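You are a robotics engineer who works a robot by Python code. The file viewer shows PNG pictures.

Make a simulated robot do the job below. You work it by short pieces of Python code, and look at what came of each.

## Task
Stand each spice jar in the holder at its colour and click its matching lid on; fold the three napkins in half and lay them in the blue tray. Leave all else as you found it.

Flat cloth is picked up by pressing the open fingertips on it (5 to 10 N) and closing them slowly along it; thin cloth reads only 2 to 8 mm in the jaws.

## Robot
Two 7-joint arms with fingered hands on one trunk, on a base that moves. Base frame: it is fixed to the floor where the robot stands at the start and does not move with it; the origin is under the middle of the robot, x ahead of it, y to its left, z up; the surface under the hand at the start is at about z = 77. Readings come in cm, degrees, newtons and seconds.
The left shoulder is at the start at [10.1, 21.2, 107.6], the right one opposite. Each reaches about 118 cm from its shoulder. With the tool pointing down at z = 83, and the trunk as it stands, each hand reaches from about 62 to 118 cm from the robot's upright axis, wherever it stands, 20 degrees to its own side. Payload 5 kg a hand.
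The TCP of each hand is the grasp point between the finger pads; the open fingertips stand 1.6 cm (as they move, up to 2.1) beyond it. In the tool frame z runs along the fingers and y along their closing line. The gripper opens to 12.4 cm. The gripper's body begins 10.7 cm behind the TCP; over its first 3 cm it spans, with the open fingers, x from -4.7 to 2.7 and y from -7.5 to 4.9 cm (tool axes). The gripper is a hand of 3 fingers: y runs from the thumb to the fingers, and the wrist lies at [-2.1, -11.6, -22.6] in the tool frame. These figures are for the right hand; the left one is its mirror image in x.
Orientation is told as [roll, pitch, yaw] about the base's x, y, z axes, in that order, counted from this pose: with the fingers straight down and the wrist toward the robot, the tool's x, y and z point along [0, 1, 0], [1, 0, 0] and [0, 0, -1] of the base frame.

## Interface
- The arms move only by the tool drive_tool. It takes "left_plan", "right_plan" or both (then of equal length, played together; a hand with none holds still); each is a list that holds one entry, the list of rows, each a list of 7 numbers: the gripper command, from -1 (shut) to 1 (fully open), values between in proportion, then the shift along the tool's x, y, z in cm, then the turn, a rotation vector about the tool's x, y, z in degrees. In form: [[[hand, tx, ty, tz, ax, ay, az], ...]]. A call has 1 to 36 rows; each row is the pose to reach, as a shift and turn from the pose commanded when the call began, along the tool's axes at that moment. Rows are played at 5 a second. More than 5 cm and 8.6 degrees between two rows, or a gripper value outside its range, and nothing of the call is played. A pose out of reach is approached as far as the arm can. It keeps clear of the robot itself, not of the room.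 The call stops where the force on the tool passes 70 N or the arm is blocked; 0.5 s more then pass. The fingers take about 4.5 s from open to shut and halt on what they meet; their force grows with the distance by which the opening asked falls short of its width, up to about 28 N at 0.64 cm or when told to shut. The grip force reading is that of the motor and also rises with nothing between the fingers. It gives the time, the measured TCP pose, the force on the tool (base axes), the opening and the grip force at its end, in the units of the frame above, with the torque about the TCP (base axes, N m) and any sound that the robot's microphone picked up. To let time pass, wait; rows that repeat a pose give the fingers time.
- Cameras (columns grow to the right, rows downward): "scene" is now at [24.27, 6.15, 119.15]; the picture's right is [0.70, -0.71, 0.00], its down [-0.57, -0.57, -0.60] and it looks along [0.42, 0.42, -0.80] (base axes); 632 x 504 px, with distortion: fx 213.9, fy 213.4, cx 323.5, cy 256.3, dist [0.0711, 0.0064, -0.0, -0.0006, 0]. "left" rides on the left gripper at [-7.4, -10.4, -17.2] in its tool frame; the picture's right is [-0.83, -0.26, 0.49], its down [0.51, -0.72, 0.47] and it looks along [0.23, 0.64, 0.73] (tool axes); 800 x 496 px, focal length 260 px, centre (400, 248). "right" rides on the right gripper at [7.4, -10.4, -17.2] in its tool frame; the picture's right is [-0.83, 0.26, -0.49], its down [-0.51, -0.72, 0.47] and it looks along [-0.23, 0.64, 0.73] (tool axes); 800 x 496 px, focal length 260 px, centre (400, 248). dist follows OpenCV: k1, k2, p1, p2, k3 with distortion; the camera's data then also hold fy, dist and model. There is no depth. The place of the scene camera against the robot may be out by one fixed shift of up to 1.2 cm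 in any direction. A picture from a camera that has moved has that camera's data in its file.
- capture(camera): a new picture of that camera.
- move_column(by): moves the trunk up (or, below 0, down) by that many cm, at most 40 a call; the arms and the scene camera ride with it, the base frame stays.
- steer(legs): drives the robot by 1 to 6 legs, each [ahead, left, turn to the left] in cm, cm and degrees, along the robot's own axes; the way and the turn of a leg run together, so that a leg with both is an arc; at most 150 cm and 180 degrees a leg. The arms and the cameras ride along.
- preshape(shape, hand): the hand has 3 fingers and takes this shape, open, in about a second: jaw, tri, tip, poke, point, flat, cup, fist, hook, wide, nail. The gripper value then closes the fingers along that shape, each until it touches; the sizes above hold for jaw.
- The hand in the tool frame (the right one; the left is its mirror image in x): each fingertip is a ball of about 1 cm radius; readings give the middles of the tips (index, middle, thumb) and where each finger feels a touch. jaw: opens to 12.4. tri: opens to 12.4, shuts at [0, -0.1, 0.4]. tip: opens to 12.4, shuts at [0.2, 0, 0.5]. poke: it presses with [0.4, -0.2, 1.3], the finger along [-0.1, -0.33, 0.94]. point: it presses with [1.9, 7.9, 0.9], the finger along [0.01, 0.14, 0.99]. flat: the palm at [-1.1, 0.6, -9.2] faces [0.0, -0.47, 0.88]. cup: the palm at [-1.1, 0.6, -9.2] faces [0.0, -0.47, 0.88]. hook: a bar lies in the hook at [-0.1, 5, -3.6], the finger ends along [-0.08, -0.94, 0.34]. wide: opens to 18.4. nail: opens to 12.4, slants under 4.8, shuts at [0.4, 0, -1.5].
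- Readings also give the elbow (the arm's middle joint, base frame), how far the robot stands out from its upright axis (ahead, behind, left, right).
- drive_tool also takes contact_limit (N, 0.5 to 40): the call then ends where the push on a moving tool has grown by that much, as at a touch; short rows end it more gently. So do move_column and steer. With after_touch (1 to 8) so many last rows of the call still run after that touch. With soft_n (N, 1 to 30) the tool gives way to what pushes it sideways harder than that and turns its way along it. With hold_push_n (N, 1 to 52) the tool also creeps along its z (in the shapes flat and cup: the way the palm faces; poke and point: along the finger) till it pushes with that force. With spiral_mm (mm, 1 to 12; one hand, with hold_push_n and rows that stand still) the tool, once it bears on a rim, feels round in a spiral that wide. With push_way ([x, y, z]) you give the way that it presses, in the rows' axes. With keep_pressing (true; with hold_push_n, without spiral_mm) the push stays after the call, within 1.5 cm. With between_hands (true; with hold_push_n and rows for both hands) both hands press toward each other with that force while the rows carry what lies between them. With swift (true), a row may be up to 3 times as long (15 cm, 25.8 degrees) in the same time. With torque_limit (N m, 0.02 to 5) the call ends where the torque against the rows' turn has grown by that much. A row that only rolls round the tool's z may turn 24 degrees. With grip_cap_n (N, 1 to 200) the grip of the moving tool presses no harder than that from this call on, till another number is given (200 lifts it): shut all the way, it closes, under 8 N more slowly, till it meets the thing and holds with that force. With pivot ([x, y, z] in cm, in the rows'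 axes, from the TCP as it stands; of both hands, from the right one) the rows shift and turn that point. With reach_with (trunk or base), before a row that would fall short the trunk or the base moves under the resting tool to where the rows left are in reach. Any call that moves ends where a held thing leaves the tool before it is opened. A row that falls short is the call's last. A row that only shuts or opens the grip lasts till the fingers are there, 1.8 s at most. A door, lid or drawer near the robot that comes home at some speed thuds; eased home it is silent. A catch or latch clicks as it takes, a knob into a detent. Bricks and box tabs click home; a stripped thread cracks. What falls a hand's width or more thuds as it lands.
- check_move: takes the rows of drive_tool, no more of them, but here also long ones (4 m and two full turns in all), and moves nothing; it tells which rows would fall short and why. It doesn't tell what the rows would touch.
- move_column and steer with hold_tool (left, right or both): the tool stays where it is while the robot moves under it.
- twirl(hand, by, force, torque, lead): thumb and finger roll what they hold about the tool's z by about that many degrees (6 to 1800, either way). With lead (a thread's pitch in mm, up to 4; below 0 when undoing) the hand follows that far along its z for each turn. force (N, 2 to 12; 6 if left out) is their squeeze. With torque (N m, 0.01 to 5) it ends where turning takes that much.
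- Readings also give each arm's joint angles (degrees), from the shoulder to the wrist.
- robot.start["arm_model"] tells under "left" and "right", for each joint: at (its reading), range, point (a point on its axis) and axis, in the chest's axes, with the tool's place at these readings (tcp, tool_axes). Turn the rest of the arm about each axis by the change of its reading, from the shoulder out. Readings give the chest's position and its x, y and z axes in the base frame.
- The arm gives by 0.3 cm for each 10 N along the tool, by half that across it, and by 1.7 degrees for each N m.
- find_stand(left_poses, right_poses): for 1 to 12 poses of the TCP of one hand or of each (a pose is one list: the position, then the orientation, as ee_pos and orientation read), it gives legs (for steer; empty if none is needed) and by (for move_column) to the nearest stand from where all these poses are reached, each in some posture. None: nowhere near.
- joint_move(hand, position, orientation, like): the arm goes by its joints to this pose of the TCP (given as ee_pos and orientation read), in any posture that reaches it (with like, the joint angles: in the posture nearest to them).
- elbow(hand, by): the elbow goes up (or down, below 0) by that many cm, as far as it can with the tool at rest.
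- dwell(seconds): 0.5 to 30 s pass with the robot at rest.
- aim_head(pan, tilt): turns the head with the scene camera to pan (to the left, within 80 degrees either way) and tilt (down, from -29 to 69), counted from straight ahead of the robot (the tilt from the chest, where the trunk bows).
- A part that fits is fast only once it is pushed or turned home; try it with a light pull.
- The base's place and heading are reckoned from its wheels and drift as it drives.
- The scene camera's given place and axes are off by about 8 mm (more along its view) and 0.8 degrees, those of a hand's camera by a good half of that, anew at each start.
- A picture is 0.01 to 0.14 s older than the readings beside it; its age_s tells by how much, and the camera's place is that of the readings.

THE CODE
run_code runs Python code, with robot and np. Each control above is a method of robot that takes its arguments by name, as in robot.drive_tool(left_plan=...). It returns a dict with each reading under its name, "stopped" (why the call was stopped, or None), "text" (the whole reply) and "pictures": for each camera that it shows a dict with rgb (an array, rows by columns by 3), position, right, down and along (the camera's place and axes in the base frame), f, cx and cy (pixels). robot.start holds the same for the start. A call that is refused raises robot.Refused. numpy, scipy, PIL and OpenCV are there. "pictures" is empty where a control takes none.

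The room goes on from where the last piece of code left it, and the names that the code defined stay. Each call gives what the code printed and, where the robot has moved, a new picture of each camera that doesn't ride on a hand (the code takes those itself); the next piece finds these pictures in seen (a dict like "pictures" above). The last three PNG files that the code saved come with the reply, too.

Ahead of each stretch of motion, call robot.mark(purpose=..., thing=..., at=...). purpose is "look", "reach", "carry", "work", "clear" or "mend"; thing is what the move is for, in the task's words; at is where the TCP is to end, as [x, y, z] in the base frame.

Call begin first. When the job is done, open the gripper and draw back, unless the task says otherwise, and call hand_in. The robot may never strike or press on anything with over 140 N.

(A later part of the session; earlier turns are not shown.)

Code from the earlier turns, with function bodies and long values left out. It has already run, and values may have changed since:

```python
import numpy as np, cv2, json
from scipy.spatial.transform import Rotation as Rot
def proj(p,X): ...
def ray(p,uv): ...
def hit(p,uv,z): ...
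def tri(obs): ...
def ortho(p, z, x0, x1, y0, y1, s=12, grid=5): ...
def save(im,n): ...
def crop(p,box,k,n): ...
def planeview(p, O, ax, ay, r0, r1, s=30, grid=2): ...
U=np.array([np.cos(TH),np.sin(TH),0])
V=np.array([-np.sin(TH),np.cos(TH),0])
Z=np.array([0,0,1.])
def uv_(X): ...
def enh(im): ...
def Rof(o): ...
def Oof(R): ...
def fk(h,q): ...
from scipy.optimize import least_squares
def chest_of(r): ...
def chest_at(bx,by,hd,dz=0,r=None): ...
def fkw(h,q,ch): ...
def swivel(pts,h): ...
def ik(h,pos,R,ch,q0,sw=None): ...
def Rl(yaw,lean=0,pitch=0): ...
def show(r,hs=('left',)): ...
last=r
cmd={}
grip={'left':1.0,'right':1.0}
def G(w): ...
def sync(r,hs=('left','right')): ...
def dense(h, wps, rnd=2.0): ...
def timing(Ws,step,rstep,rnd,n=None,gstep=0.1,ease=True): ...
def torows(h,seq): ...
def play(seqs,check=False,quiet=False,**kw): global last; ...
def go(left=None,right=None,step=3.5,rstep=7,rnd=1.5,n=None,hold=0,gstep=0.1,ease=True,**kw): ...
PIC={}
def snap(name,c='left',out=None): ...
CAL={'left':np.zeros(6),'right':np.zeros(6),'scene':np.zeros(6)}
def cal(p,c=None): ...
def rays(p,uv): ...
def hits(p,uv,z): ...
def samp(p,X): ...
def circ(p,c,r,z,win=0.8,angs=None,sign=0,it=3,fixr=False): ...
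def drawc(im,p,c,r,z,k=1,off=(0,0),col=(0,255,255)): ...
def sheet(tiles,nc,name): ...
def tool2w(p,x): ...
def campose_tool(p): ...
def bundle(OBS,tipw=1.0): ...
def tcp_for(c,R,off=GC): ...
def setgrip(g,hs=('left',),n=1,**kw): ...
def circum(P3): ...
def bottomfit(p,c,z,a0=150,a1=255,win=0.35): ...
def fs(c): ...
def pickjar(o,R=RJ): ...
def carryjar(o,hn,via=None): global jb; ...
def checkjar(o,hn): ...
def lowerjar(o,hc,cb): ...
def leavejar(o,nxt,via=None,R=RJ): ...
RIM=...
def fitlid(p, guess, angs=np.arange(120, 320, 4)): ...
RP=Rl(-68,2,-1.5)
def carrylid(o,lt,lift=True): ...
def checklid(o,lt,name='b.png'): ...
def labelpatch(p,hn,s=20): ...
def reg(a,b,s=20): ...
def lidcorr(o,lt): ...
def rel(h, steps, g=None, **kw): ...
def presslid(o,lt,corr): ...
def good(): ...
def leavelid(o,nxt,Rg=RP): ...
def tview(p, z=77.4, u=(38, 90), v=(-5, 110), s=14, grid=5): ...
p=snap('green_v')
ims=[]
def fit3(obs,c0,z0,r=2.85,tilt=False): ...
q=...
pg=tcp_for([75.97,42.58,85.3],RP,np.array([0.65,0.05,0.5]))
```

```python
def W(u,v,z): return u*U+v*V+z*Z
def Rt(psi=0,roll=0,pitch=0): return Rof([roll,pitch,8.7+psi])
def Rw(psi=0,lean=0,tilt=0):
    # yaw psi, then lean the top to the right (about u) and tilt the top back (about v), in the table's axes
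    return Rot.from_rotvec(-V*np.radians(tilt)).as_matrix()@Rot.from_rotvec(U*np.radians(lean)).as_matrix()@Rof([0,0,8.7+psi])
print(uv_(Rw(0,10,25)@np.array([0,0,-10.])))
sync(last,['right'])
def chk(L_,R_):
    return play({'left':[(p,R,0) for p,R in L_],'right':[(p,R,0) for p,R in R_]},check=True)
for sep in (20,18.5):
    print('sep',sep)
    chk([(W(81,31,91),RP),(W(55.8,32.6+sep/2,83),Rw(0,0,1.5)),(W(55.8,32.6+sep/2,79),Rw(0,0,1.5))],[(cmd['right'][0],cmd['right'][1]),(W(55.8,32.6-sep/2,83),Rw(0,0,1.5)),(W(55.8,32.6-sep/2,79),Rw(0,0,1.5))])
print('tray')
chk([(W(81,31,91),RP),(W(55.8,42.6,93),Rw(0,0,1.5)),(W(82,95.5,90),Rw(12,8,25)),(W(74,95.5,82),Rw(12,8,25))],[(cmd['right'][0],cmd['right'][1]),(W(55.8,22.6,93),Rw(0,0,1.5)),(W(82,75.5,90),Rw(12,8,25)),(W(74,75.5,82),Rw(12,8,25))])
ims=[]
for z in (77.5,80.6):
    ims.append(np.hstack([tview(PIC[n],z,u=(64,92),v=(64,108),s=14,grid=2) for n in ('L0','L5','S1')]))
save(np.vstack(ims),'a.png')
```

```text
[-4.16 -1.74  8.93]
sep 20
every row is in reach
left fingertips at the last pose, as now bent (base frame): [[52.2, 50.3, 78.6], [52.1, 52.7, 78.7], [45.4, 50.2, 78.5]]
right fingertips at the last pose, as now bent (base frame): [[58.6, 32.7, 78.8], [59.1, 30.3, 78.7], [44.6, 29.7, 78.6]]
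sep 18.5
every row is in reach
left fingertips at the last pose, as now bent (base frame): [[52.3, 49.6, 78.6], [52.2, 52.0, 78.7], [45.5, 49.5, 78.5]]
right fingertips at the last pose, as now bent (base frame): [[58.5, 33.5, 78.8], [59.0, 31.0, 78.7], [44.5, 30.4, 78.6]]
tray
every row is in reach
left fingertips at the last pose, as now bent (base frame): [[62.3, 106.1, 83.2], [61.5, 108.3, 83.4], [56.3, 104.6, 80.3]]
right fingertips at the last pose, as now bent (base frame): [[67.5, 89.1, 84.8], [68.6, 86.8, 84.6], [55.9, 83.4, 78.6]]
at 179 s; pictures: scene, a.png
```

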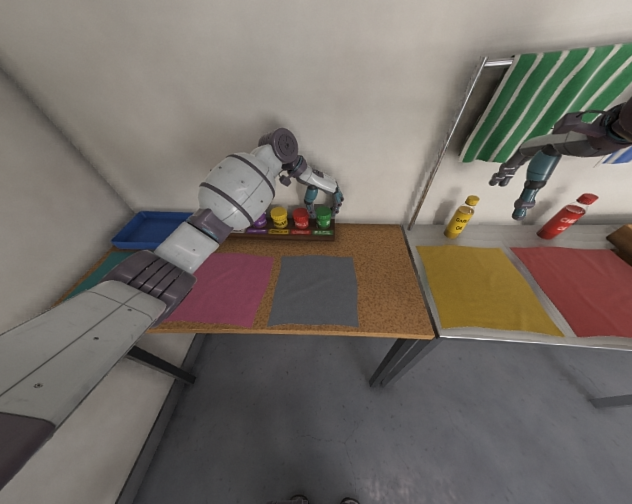

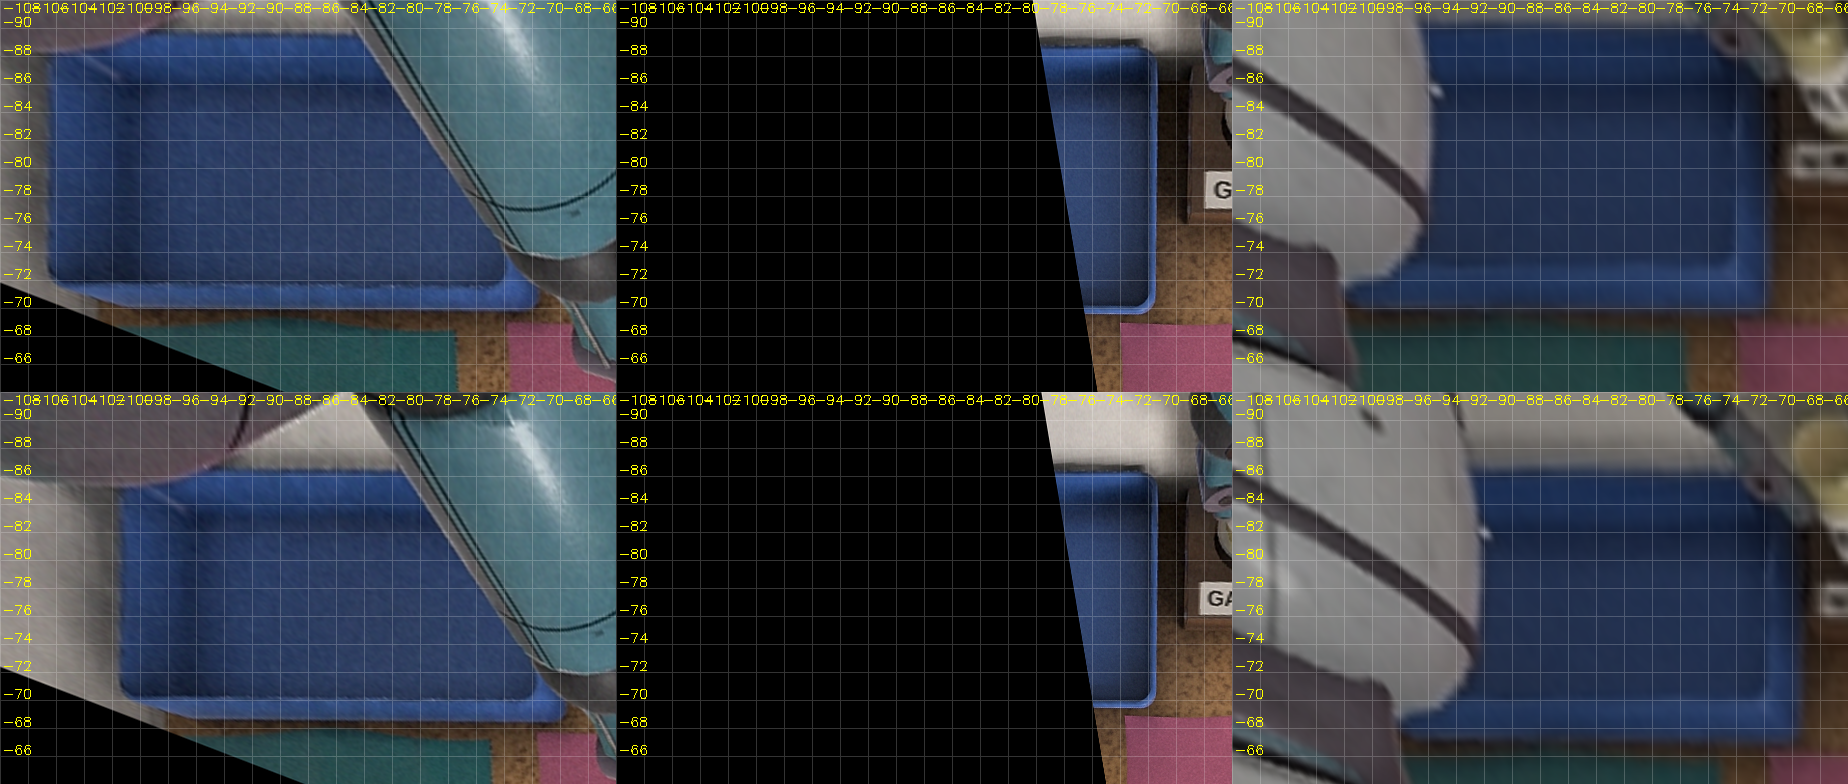

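```python
robot.mark(purpose='clear',thing='green lid',at=list(cmd['left'][0]+[0,0,4]))
rel('left',[[0,0,-0.5]],quiet=True); sync(last,['left'])
r=setgrip(G(5.9),quiet=True); sync(last); print('released',r['left_width'],r.get('left_touch'),r['left_contact_force'])
RN=Rw(0,0,-1.2)
print(Oof(RN), (RN@np.array([0,-3.5,0.3]))[2],(RN@np.array([0,3.5,0.5]))[2])
RN=Rof([0,-1.2,8.7]); print(Oof(RN), (RN@np.array([0,-3.5,0.3]))[2],(RN@np.array([0,3.5,0.5]))[2])
p0=cmd['left'][0]; q0=cmd['right'][0]
pl=W(55.65,42.15,81.0); pr=W(55.65,23.15,81.0)
robot.mark(purpose='reach',thing='grey napkin',at=list(pl-[0,0,2]))
go(left=[(p0+[0,0,4.2]-U*0.2,RP),(p0+[0,0,5]-U*7+V*2,Rl(-55,2,-1.5)),(pl+[0,0,5]+U*3,Rof([0,-1.2,2]),G(4.5)),(pl,RN)],
   right=[(q0+[-0.8,0.8,0],None,G(11.8)),(q0+[-5,6,-1],None,G(10.5)),(pr+[0,0,6]-V*4,RN,G(4.8)),(pr,RN,G(4.5))],step=3.7,rnd=1.2,gstep=0.09)
snap('n1L',out='l.png'); snap('n1R','right',out='r.png')
```

```text
released 5.9 None [-0.1, -0.1, 0.1]
[0.  1.2 8.7] -0.22663573545070428 -0.5731888113291721
[-0.  -1.2  8.7] -0.37323267463420295 -0.42659187214567335
left target [48.63 50.08 81.  ] [-0.  -1.2  8.7] rows 18 err 0.10
right target [51.51 31.3  81.  ] [-0.  -1.2  8.7] rows 18 err 0.06
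t 185.5 stopped: None
  left ee_pos=[48.68, 50.15, 81.05] orientation=[0.2, -1.6, 8.3] contact_force=[0.0, -0.3, 0.1] moment=[0.06, 0.01, 0.03] width=4.61 grasp_force=0.0 joint angles=[46.1, 36.8, -33.9, 130.8, 15.0, -92.0, 47.3] elbow=[6.7, 78.41, 85.69]
  right ee_pos=[51.55, 31.34, 81.03] orientation=[0.0, -1.4, 8.4] contact_force=[0.0, -0.4, -0.4] moment=[0.09, -0.02, 0.03] width=4.61 grasp_force=0.0 joint angles=[95.3, 41.8, -92.3, 127.3, 27.2, -84.8, 88.9] elbow=[40.01, -16.72, 107.41]
   + left joints allow a turn about the tool's z of [250.0, -40.0]
   + right joints allow a turn about the tool's z of [80.0, -250.0]
at 185 s; pictures: scene, l.png, r.png
```

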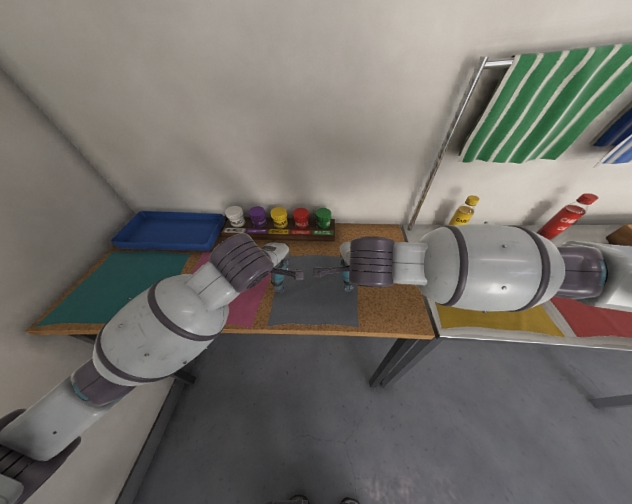

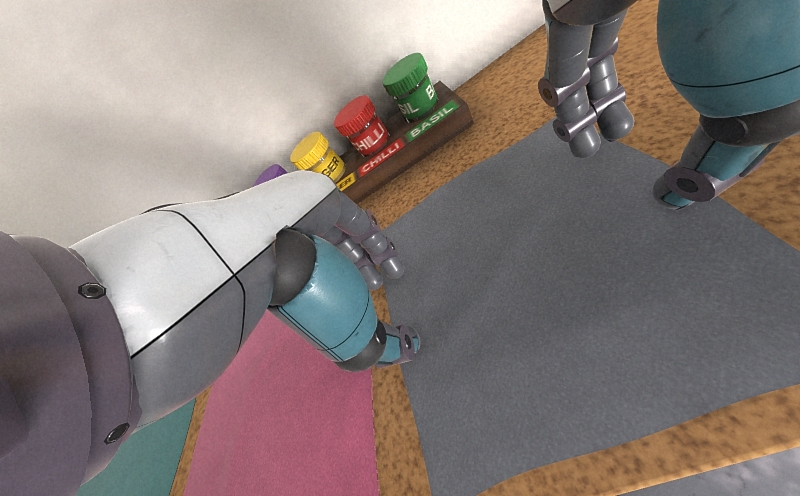

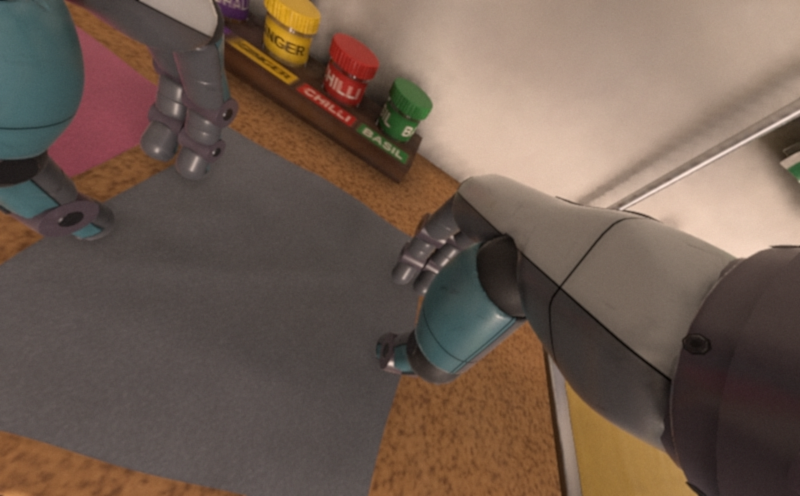

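```python
a=PIC['n1L']; b=PIC['n1R']
tl=tool2w(a,a['tips']); tr=tool2w(b,b['tips'])
print([uv_(t) for t in tl],[uv_(t) for t in tr])
i1=crop(cal(a),(540,80,720,230),5,None)
for t in tr:
    u_=proj(cal(a),t); cv2.circle(i1,tuple(int(k) for k in (u_-[540,80]+.5)*5),5,(0,255,255),-1)
i2=crop(b,(340,230,520,380),5,None)
for t in tr:
    u_=proj(b,t); cv2.circle(i2,tuple(int(k) for k in (u_-[340,230]+.5)*5),5,(0,255,255),-1)
save(np.hstack([i1,i2]),'a.png')
save(np.hstack([tview(p,77.45,u=(40,84),v=(14,52),s=20,grid=2) for p in (a,b)]),'b.png')
snap('S4','scene'); save(tview(PIC['S4'],77.45,u=(38,92),v=(60,108),s=20,grid=2),'c.png')
```

```text
[array([58.89, 41.41, 80.59]), array([58.99, 43.79, 80.58]), array([52.29, 42.26, 80.53])] [array([58.86, 23.99, 80.57]), array([58.85, 21.65, 80.55]), array([52.33, 23.25, 80.66])]
at 185 s; pictures: a.png, b.png, c.png
```

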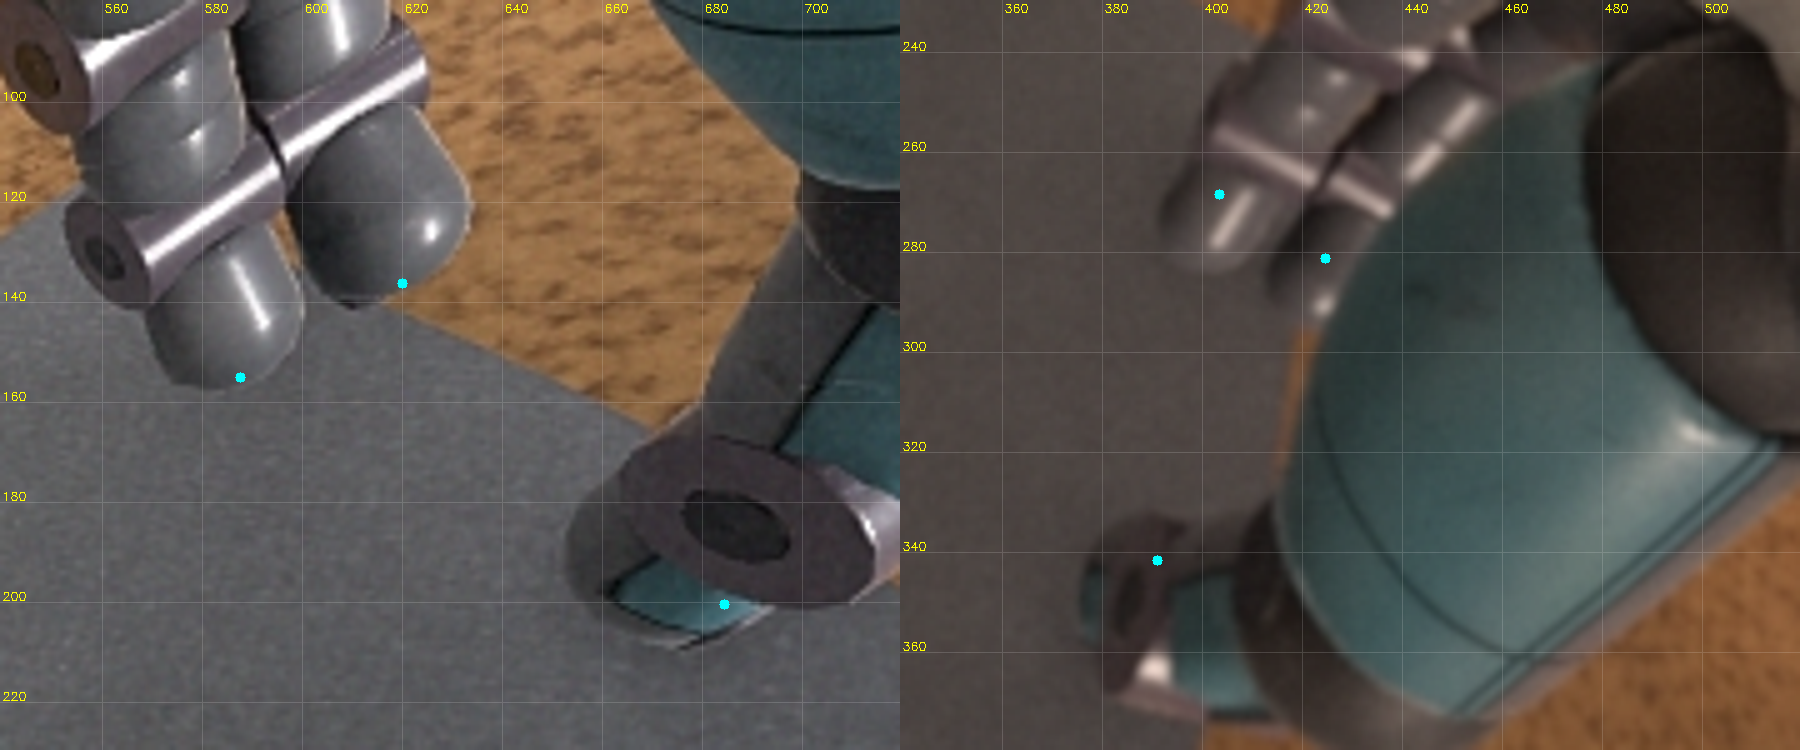

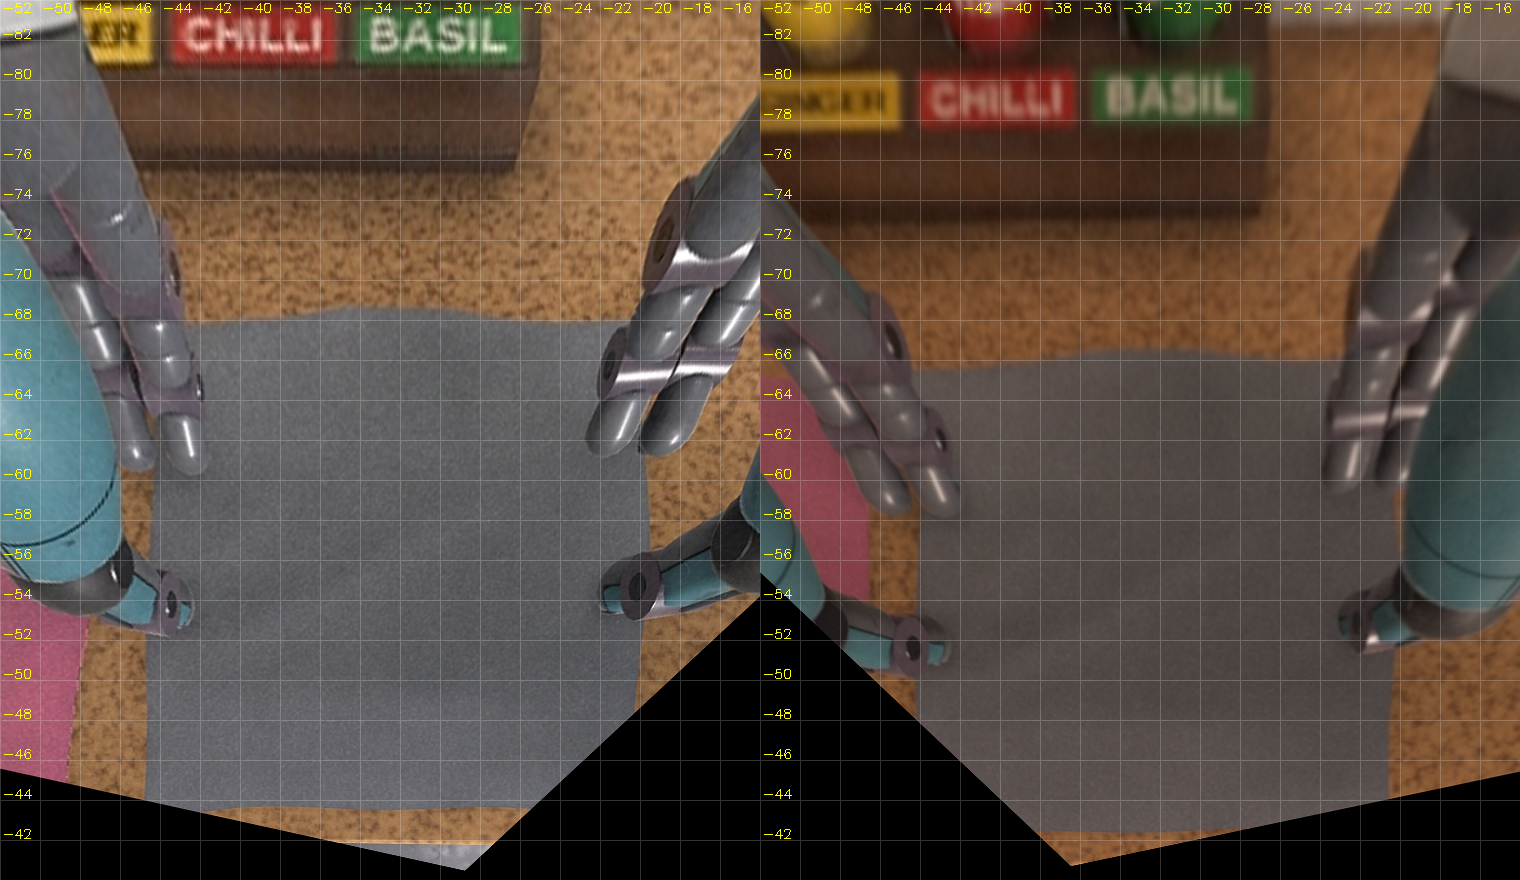

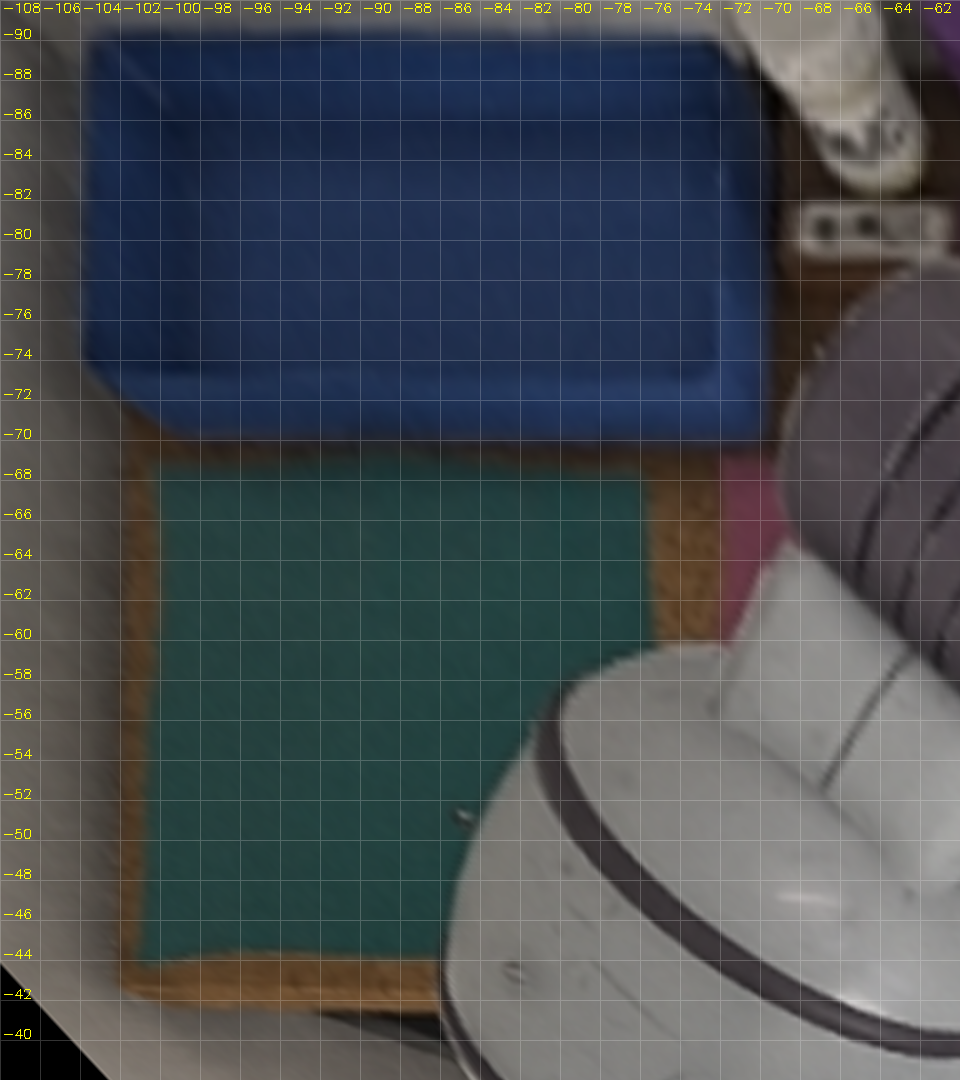

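```python
def tpatch(q,z,u,v,s=12):
    return planeview(q,Z*z,-V,-U,(-v[1],-v[0]),(-u[1],-u[0]),s=s,grid=0)
def gray(im,sg=2):
    g=cv2.GaussianBlur(im.astype(np.float32),(0,0),sg); g=np.log(g+8)
    return g
regions=[(80.2,(75.8,78.8),(27,48)),(77.45,(66,73.5),(26,40)),(77.45,(41.8,46),(29.5,36)),(77.45,(44,50),(44,50)),(77.45,(48.5,52),(18.5,23))]
qa=cal(a); ref=[gray(tpatch(qa,*r_)) for r_ in regions]
def nrm(g): g=g-g.mean((0,1)); return (g/np.sqrt((g**2).mean())).ravel()
refn=[nrm(g) for g in ref]
def fr(c):
    q=cal(b,c); e=[(nrm(gray(tpatch(q,*r_)))-rn)/np.sqrt(len(rn))*10 for r_,rn in zip(regions,refn)]
    e+=[c[:3]/1.0*0.3,c[3:]/0.8*0.3]
    e.append((proj(q,tl[0])-[192.3,165])/2); e.append((proj(q,tl[1])-[159.5,143])/2)
    return np.concatenate(e)
M=np.array([b['right'],b['down'],b['along']])
c0=np.r_[M@(U*1.7),0,0,0]
from scipy.optimize import minimize
s=minimize(lambda c:(fr(c)**2).sum(),c0,method='Powell',options=dict(xtol=1e-2,ftol=1e-4,maxfev=1500)); cb_=s.x; print(cb_,s.fun,fr(cb_)[-4:])
qb=cal(b,cb_)
for i,(ul,ur) in enumerate([((584,142),(401,273.5)),((615,124),(422.5,285))]):
    X,e=tri([(qa,ul),(qb,ur)]); print(uv_(X),e,'true-told',uv_(X-tr[i]))
save(np.hstack([planeview(q,Z*77.45,-V,-U,(-52,-14),(-84,-40),s=20,grid=2) for q in (qa,qb)]),'b.png')
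crop(b,(100,90,260,240),5,'a.png')
```

```text
[ 0.08 -1.17  0.04 -0.42  1.56  0.98] 627.5677340775788 [-0.27  1.31 -1.26  2.2 ]
[58.62 24.36 82.16] [0.1, 0.1] true-told [-0.24  0.38  1.6 ]
[59.06 21.86 81.63] [0.08, 0.08] true-told [0.21 0.22 1.08]
at 185 s; pictures: b.png, a.png
```

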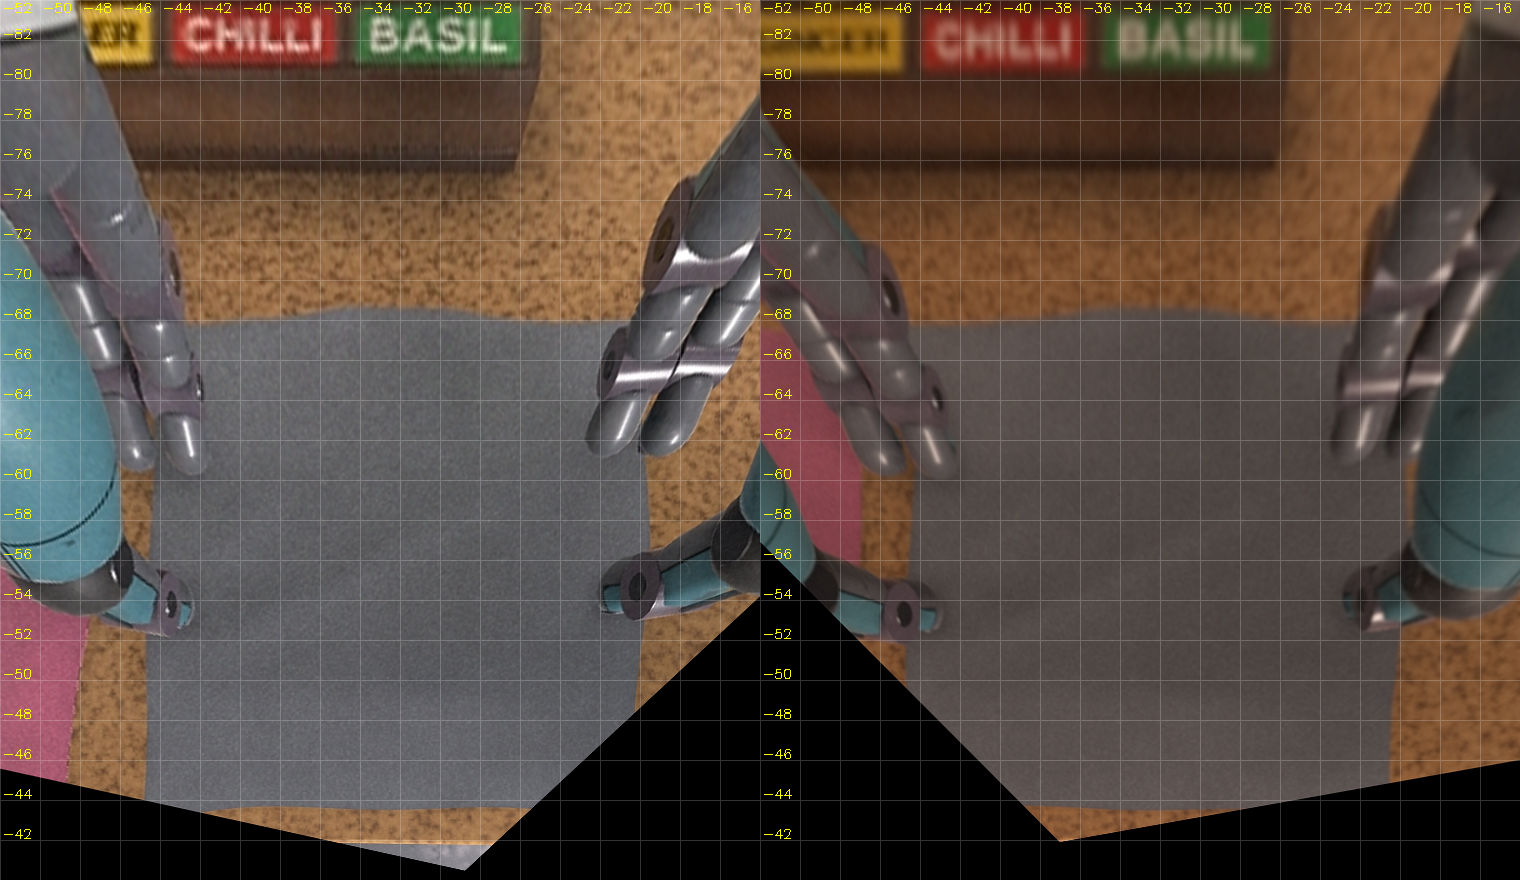

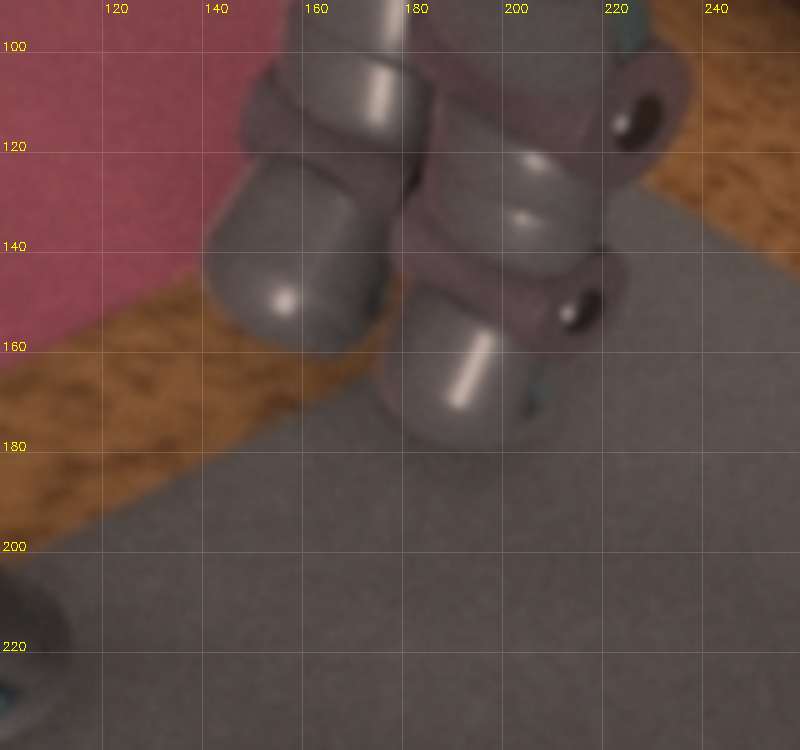

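```python
CAL['right']=cb_.copy()
both=('left','right')
def hold(n,g=None,hs=both,**kw):
    gs=[None]*n if g is None else (list(g) if hasattr(g,'__len__') else [g]*n)
    return play({h:[(cmd[h][0],cmd[h][1],grip[h] if x is None else x) for x in gs] for h in hs},**kw)
go(left=[(W(55.65,42.05,79.7),RN)],right=[(W(55.55,23.1,79.2),RN)],step=1.0,quiet=True,grip_cap_n=200)
r=hold(4,hold_push_n=7)
print(r['left_fingertips'],r['right_fingertips'])
```

```text
left target [48.65 49.98 79.7 ] [-0.  -1.2  8.7] rows 4 err 0.73
right target [51.42 31.24 79.2 ] [-0.  -1.2  8.7] rows 4 err 0.60
t 187.8 stopped: None
  left ee_pos=[48.68, 50.06, 78.97] orientation=[0.2, -1.4, 8.2] contact_force=[-0.4, -0.1, 7.7] moment=[-0.03, 0.34, 0.02] width=4.64 grasp_force=0.1 joint angles=[44.5, 36.8, -34.6, 129.2, 13.8, -89.4, 47.2] elbow=[5.79, 78.1, 85.38]
  right ee_pos=[51.43, 31.24, 78.6] orientation=[0.1, -1.1, 8.5] contact_force=[-0.1, -0.3, 8.1] moment=[-0.01, 0.3, 0.01] width=4.68 grasp_force=0.2 joint angles=[93.7, 41.6, -93.7, 125.7, 25.1, -82.8, 89.4] elbow=[39.48, -16.58, 106.39]
   + left_mean force [0.19, -0.14, 2.47]
   + left_touch [None, None, [-0.53, -3.81, 1.59]]
   + right_mean force [0.15, -0.04, 3.04]
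   + right_touch [None, None, [0.49, -3.73, 1.6]]
   + left joints allow a turn about the tool's z of [250.0, -40.0]
   + right joints allow a turn about the tool's z of [80.0, -250.0]
[[-0.78, 3.18, 0.55], [1.6, 3.26, 0.57], [-0.02, -3.44, 0.35]] [[0.89, 3.22, 0.53], [-1.52, 3.15, 0.56], [0.05, -3.38, 0.29]]
at 188 s; pictures: scene
```

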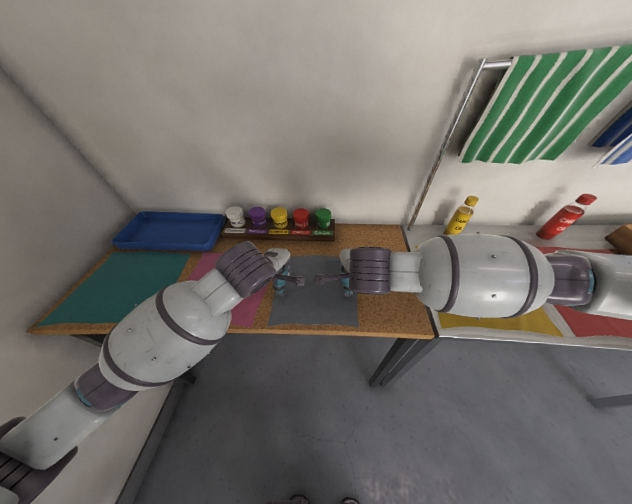

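```python
def turn(hs,rv,n,g=None,**kw):
    # small turn (base axes, degrees) about the TCP
    out={}
    for h in hs:
        v=np.radians(np.array(rv[h] if isinstance(rv,dict) else rv,float)); R=Rot.from_rotvec(v).as_matrix()@cmd[h][1]
        out[h]=[(cmd[h][0],R,grip[h] if g is None else g)]*n
    return play(out,**kw)
r=turn(both,{'left':V*2.0,'right':V*1.7},3,hold_push_n=7)
```

```text
left target [48.68 50.06 78.97] [0.18 0.6  8.2 ] rows 3 err 0.05
right target [51.43 31.24 78.6 ] [0.09 0.6  8.5 ] rows 3 err 0.07
t 188.9 stopped: None
  left ee_pos=[48.72, 50.09, 78.95] orientation=[0.1, 0.1, 8.2] contact_force=[-0.6, -0.4, 7.2] moment=[0.04, -0.2, 0.01] width=4.39 grasp_force=0.0 joint angles=[45.1, 36.5, -34.2, 128.6, 15.4, -90.5, 46.8] elbow=[6.19, 78.0, 85.39]
  right ee_pos=[51.46, 31.28, 78.55] orientation=[0.3, 0.5, 8.4] contact_force=[0.3, -0.1, 5.5] moment=[-0.02, 0.1, -0.02] width=4.54 grasp_force=0.0 joint angles=[93.9, 41.6, -93.1, 125.1, 27.2, -82.5, 88.7] elbow=[39.61, -16.6, 106.62]
   + left_mean force [-0.39, -0.2, 6.74]
   + left_touch [[-1.42, 3.15, 1.55], None, None]
   + right_mean force [0.4, -0.13, 5.42]
   + right_touch [[1.4, 3.28, 1.58], None, [0.5, -3.85, 1.61]]
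   + left joints allow a turn about the tool's z of [250.0, -40.0]
   + right joints allow a turn about the tool's z of [80.0, -250.0]
at 189 s; pictures: scene
```

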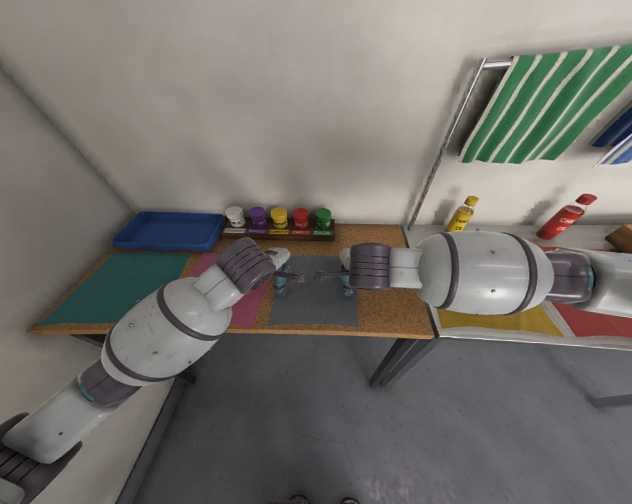

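```python
def pinch(rv,hs=both,n=13,push=7):
    gs=list(np.linspace(grip[hs[0]],-1,n+1)[1:])+[-1]*2
    out={}
    for h in hs:
        R=Rot.from_rotvec(np.radians(rv.get(h,np.zeros(3)))).as_matrix()@cmd[h][1]
        out[h]=[(cmd[h][0],R,grip[h])]+[(cmd[h][0],R,g) for g in gs]
    return play(out,hold_push_n=push)
r=pinch({'left':V*-0.5,'right':V*0.15})
print(r['left_fingertips'],r['right_fingertips'])
snap('n2L',out='l.png'); snap('n2R','right',out='r.png')
```

```text
left target [48.72 50.09 78.95] [ 0.1 -0.4  8.2] rows 16 err 0.13
right target [51.46 31.28 78.55] [0.3  0.65 8.4 ] rows 16 err 0.24
t 193.6 stopped: None
  left ee_pos=[48.75, 50.02, 78.84] orientation=[-0.1, -0.2, 8.7] contact_force=[1.8, 0.4, 6.9] moment=[-0.06, -0.07, 0.03] width=0.5 grasp_force=27.8 joint angles=[44.8, 36.3, -34.2, 128.7, 14.7, -90.3, 47.2] elbow=[6.1, 77.9, 85.2]
  right ee_pos=[51.56, 31.18, 78.36] orientation=[0.0, 0.3, 8.3] contact_force=[2.7, -2.3, 8.0] moment=[0.12, -0.05, -0.03] width=0.5 grasp_force=28.2 joint angles=[93.6, 41.4, -93.0, 124.9, 26.9, -82.8, 88.6] elbow=[39.6, -16.5, 106.42]
   + left_mean force [1.97, -0.37, 6.79]
   + left_touch [[-1.26, 1.23, 1.51], None, None]
   + right_mean force [1.42, 0.36, 6.61]
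   + left joints allow a turn about the tool's z of [250.0, -40.0]
   + right joints allow a turn about the tool's z of [80.0, -250.0]
[[-0.71, 1.1, 0.44], [1.53, 0.82, 0.2], [0.04, -0.58, 0.09]] [[0.96, 0.85, 0.26], [-1.52, 0.93, 0.27], [0.04, -0.15, -0.06]]
at 194 s; pictures: scene, l.png, r.png
```

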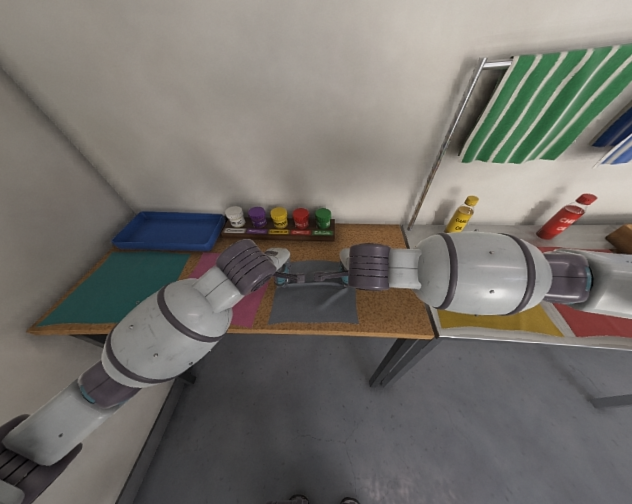

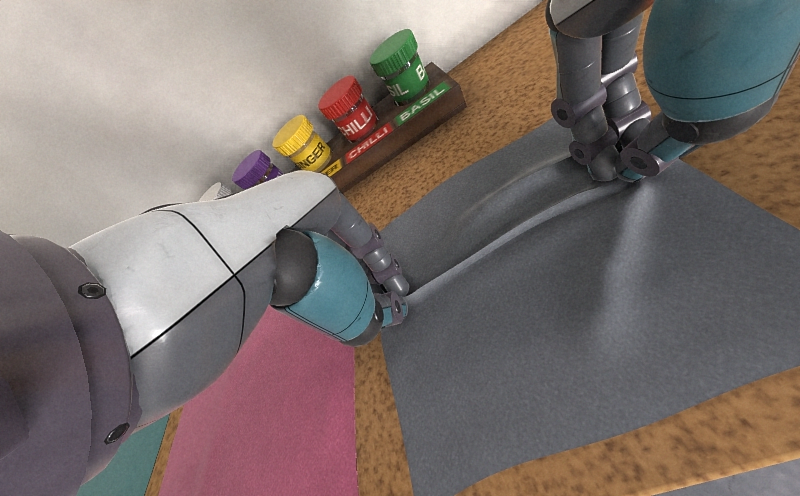

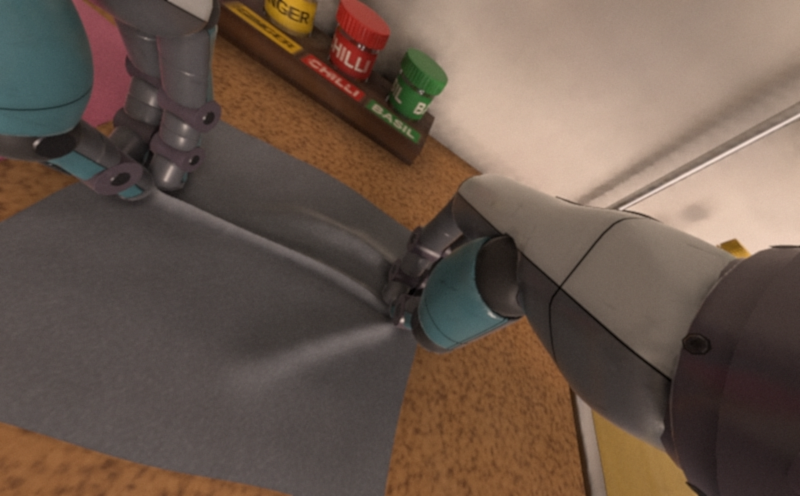

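```python
save(np.hstack([tview(PIC[n],77.45,u=(40,72),v=(16,50),s=24,grid=2) for n in ('n2L','n2R')]),'b.png')
save(np.hstack([crop(PIC['n2L'],(340,240,480,360),6,None),crop(PIC['n2L'],(550,100,690,220),6,None)]),'a.png')
```

```text
at 194 s; pictures: b.png, a.png
```

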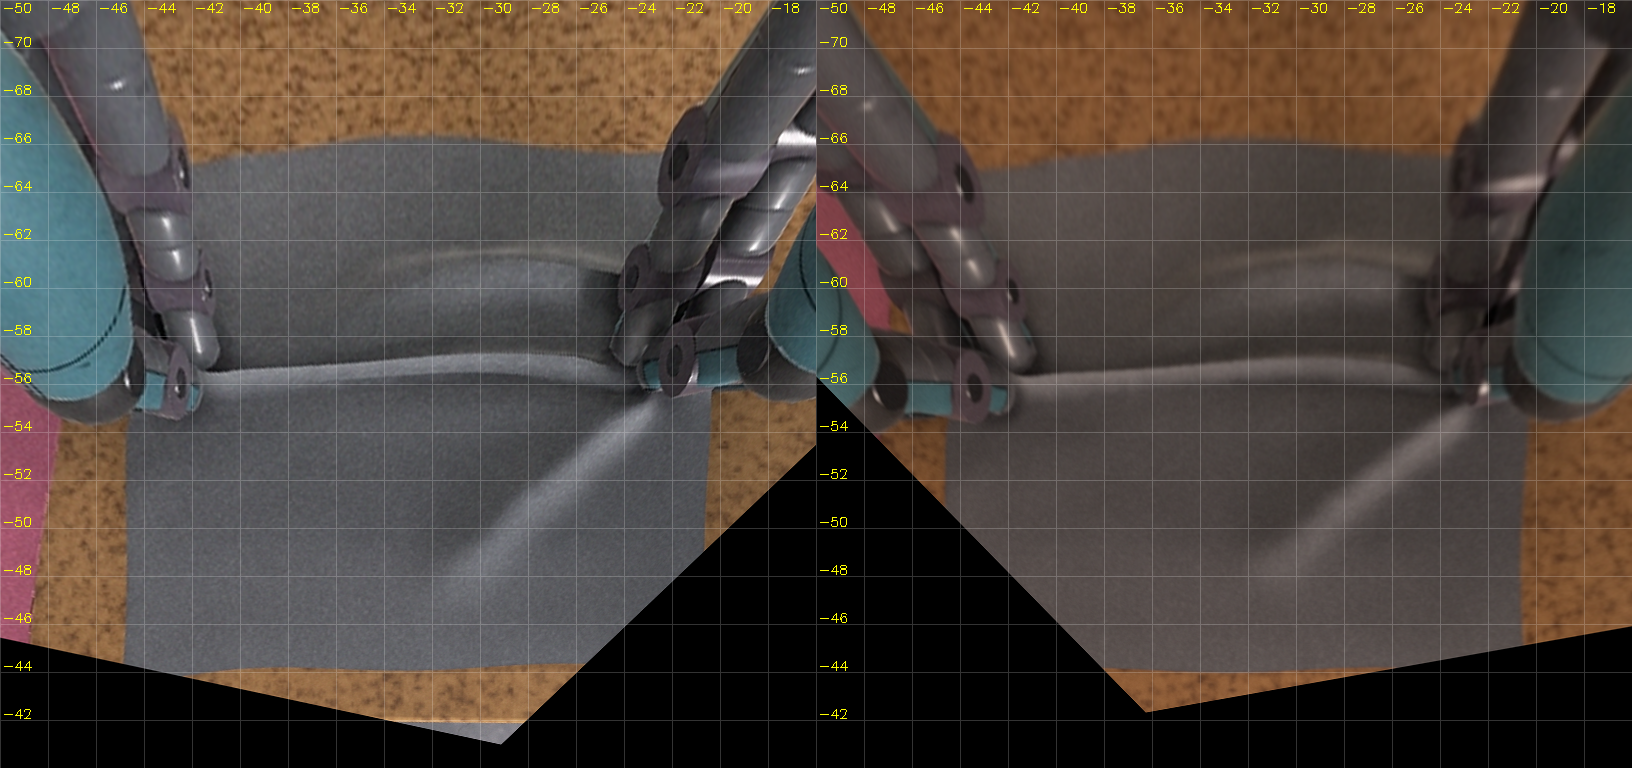

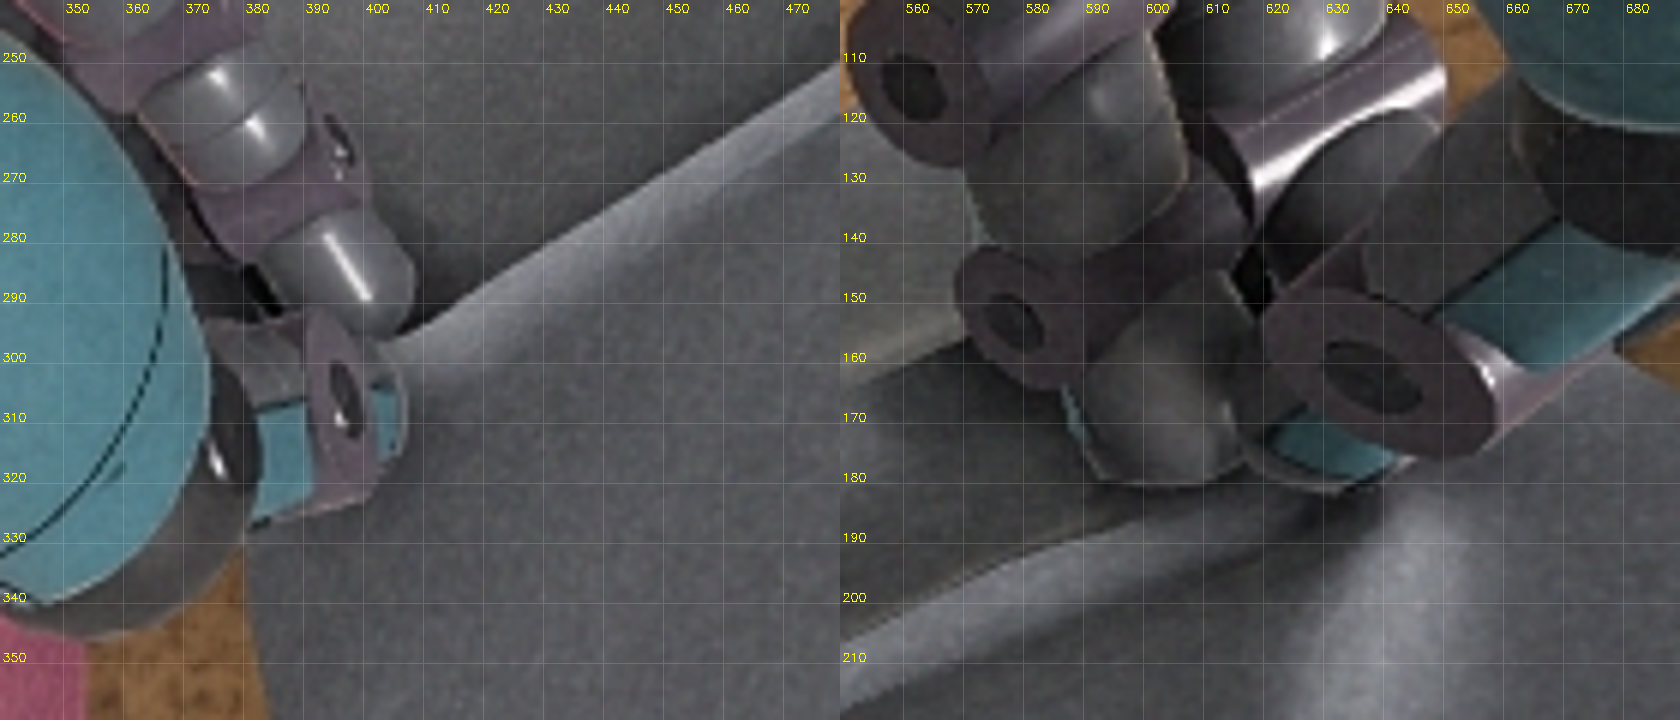

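```python
OFF={'left':np.zeros(3),'right':W(0,-0.2,-0.45)}   # told = true + OFF
robot.mark(purpose='work',thing='grey napkin: fold it in half by lifting its middle line',at=list(W(56.5,42,96)))
pl=cmd['left'][0].copy(); pr=cmd['right'][0].copy()
R1=Rw(0,0,0)
go(left=[(pl+[0,0,3],R1),(pl+[0,0,17.5]+U*0.5,R1)],right=[(pr+[0,0,3],R1),(pr+[0,0,17.5]+U*0.5,R1)],step=1.6,rnd=0,hold=1)
snap('n3L',out='l.png'); snap('n3R','right',out='r.png')
crop(snap('S5','scene'),(230,220,400,350),7,'a.png')
```

```text
left target [49.24 50.1  96.34] [0.  0.  8.7] rows 14 err 0.39
right target [52.05 31.26 95.86] [0.  0.  8.7] rows 14 err 0.39
t 197.2 stopped: None
  left ee_pos=[49.3, 50.06, 95.96] orientation=[0.6, 0.5, 8.6] contact_force=[0.0, -0.1, -0.1] moment=[0.01, 0.03, 0.0] width=0.32 grasp_force=27.9 joint angles=[63.4, 34.9, -31.4, 134.6, 29.7, -111.2, 49.0] elbow=[17.6, 78.6, 91.2]
  right ee_pos=[52.05, 31.38, 95.49] orientation=[-0.2, 0.4, 8.9] contact_force=[0.5, 0.1, -0.5] moment=[0.0, 0.06, 0.0] width=0.4 grasp_force=28.7 joint angles=[105.7, 42.1, -82.7, 131.2, 45.6, -92.6, 84.4] elbow=[42.1, -16.6, 114.62]
   + left joints allow a turn about the tool's z of [250.0, -90.0]
   + right joints allow a turn about the tool's z of [80.0, -250.0]
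at 198 s; pictures: scene, l.png, r.png, a.png
```

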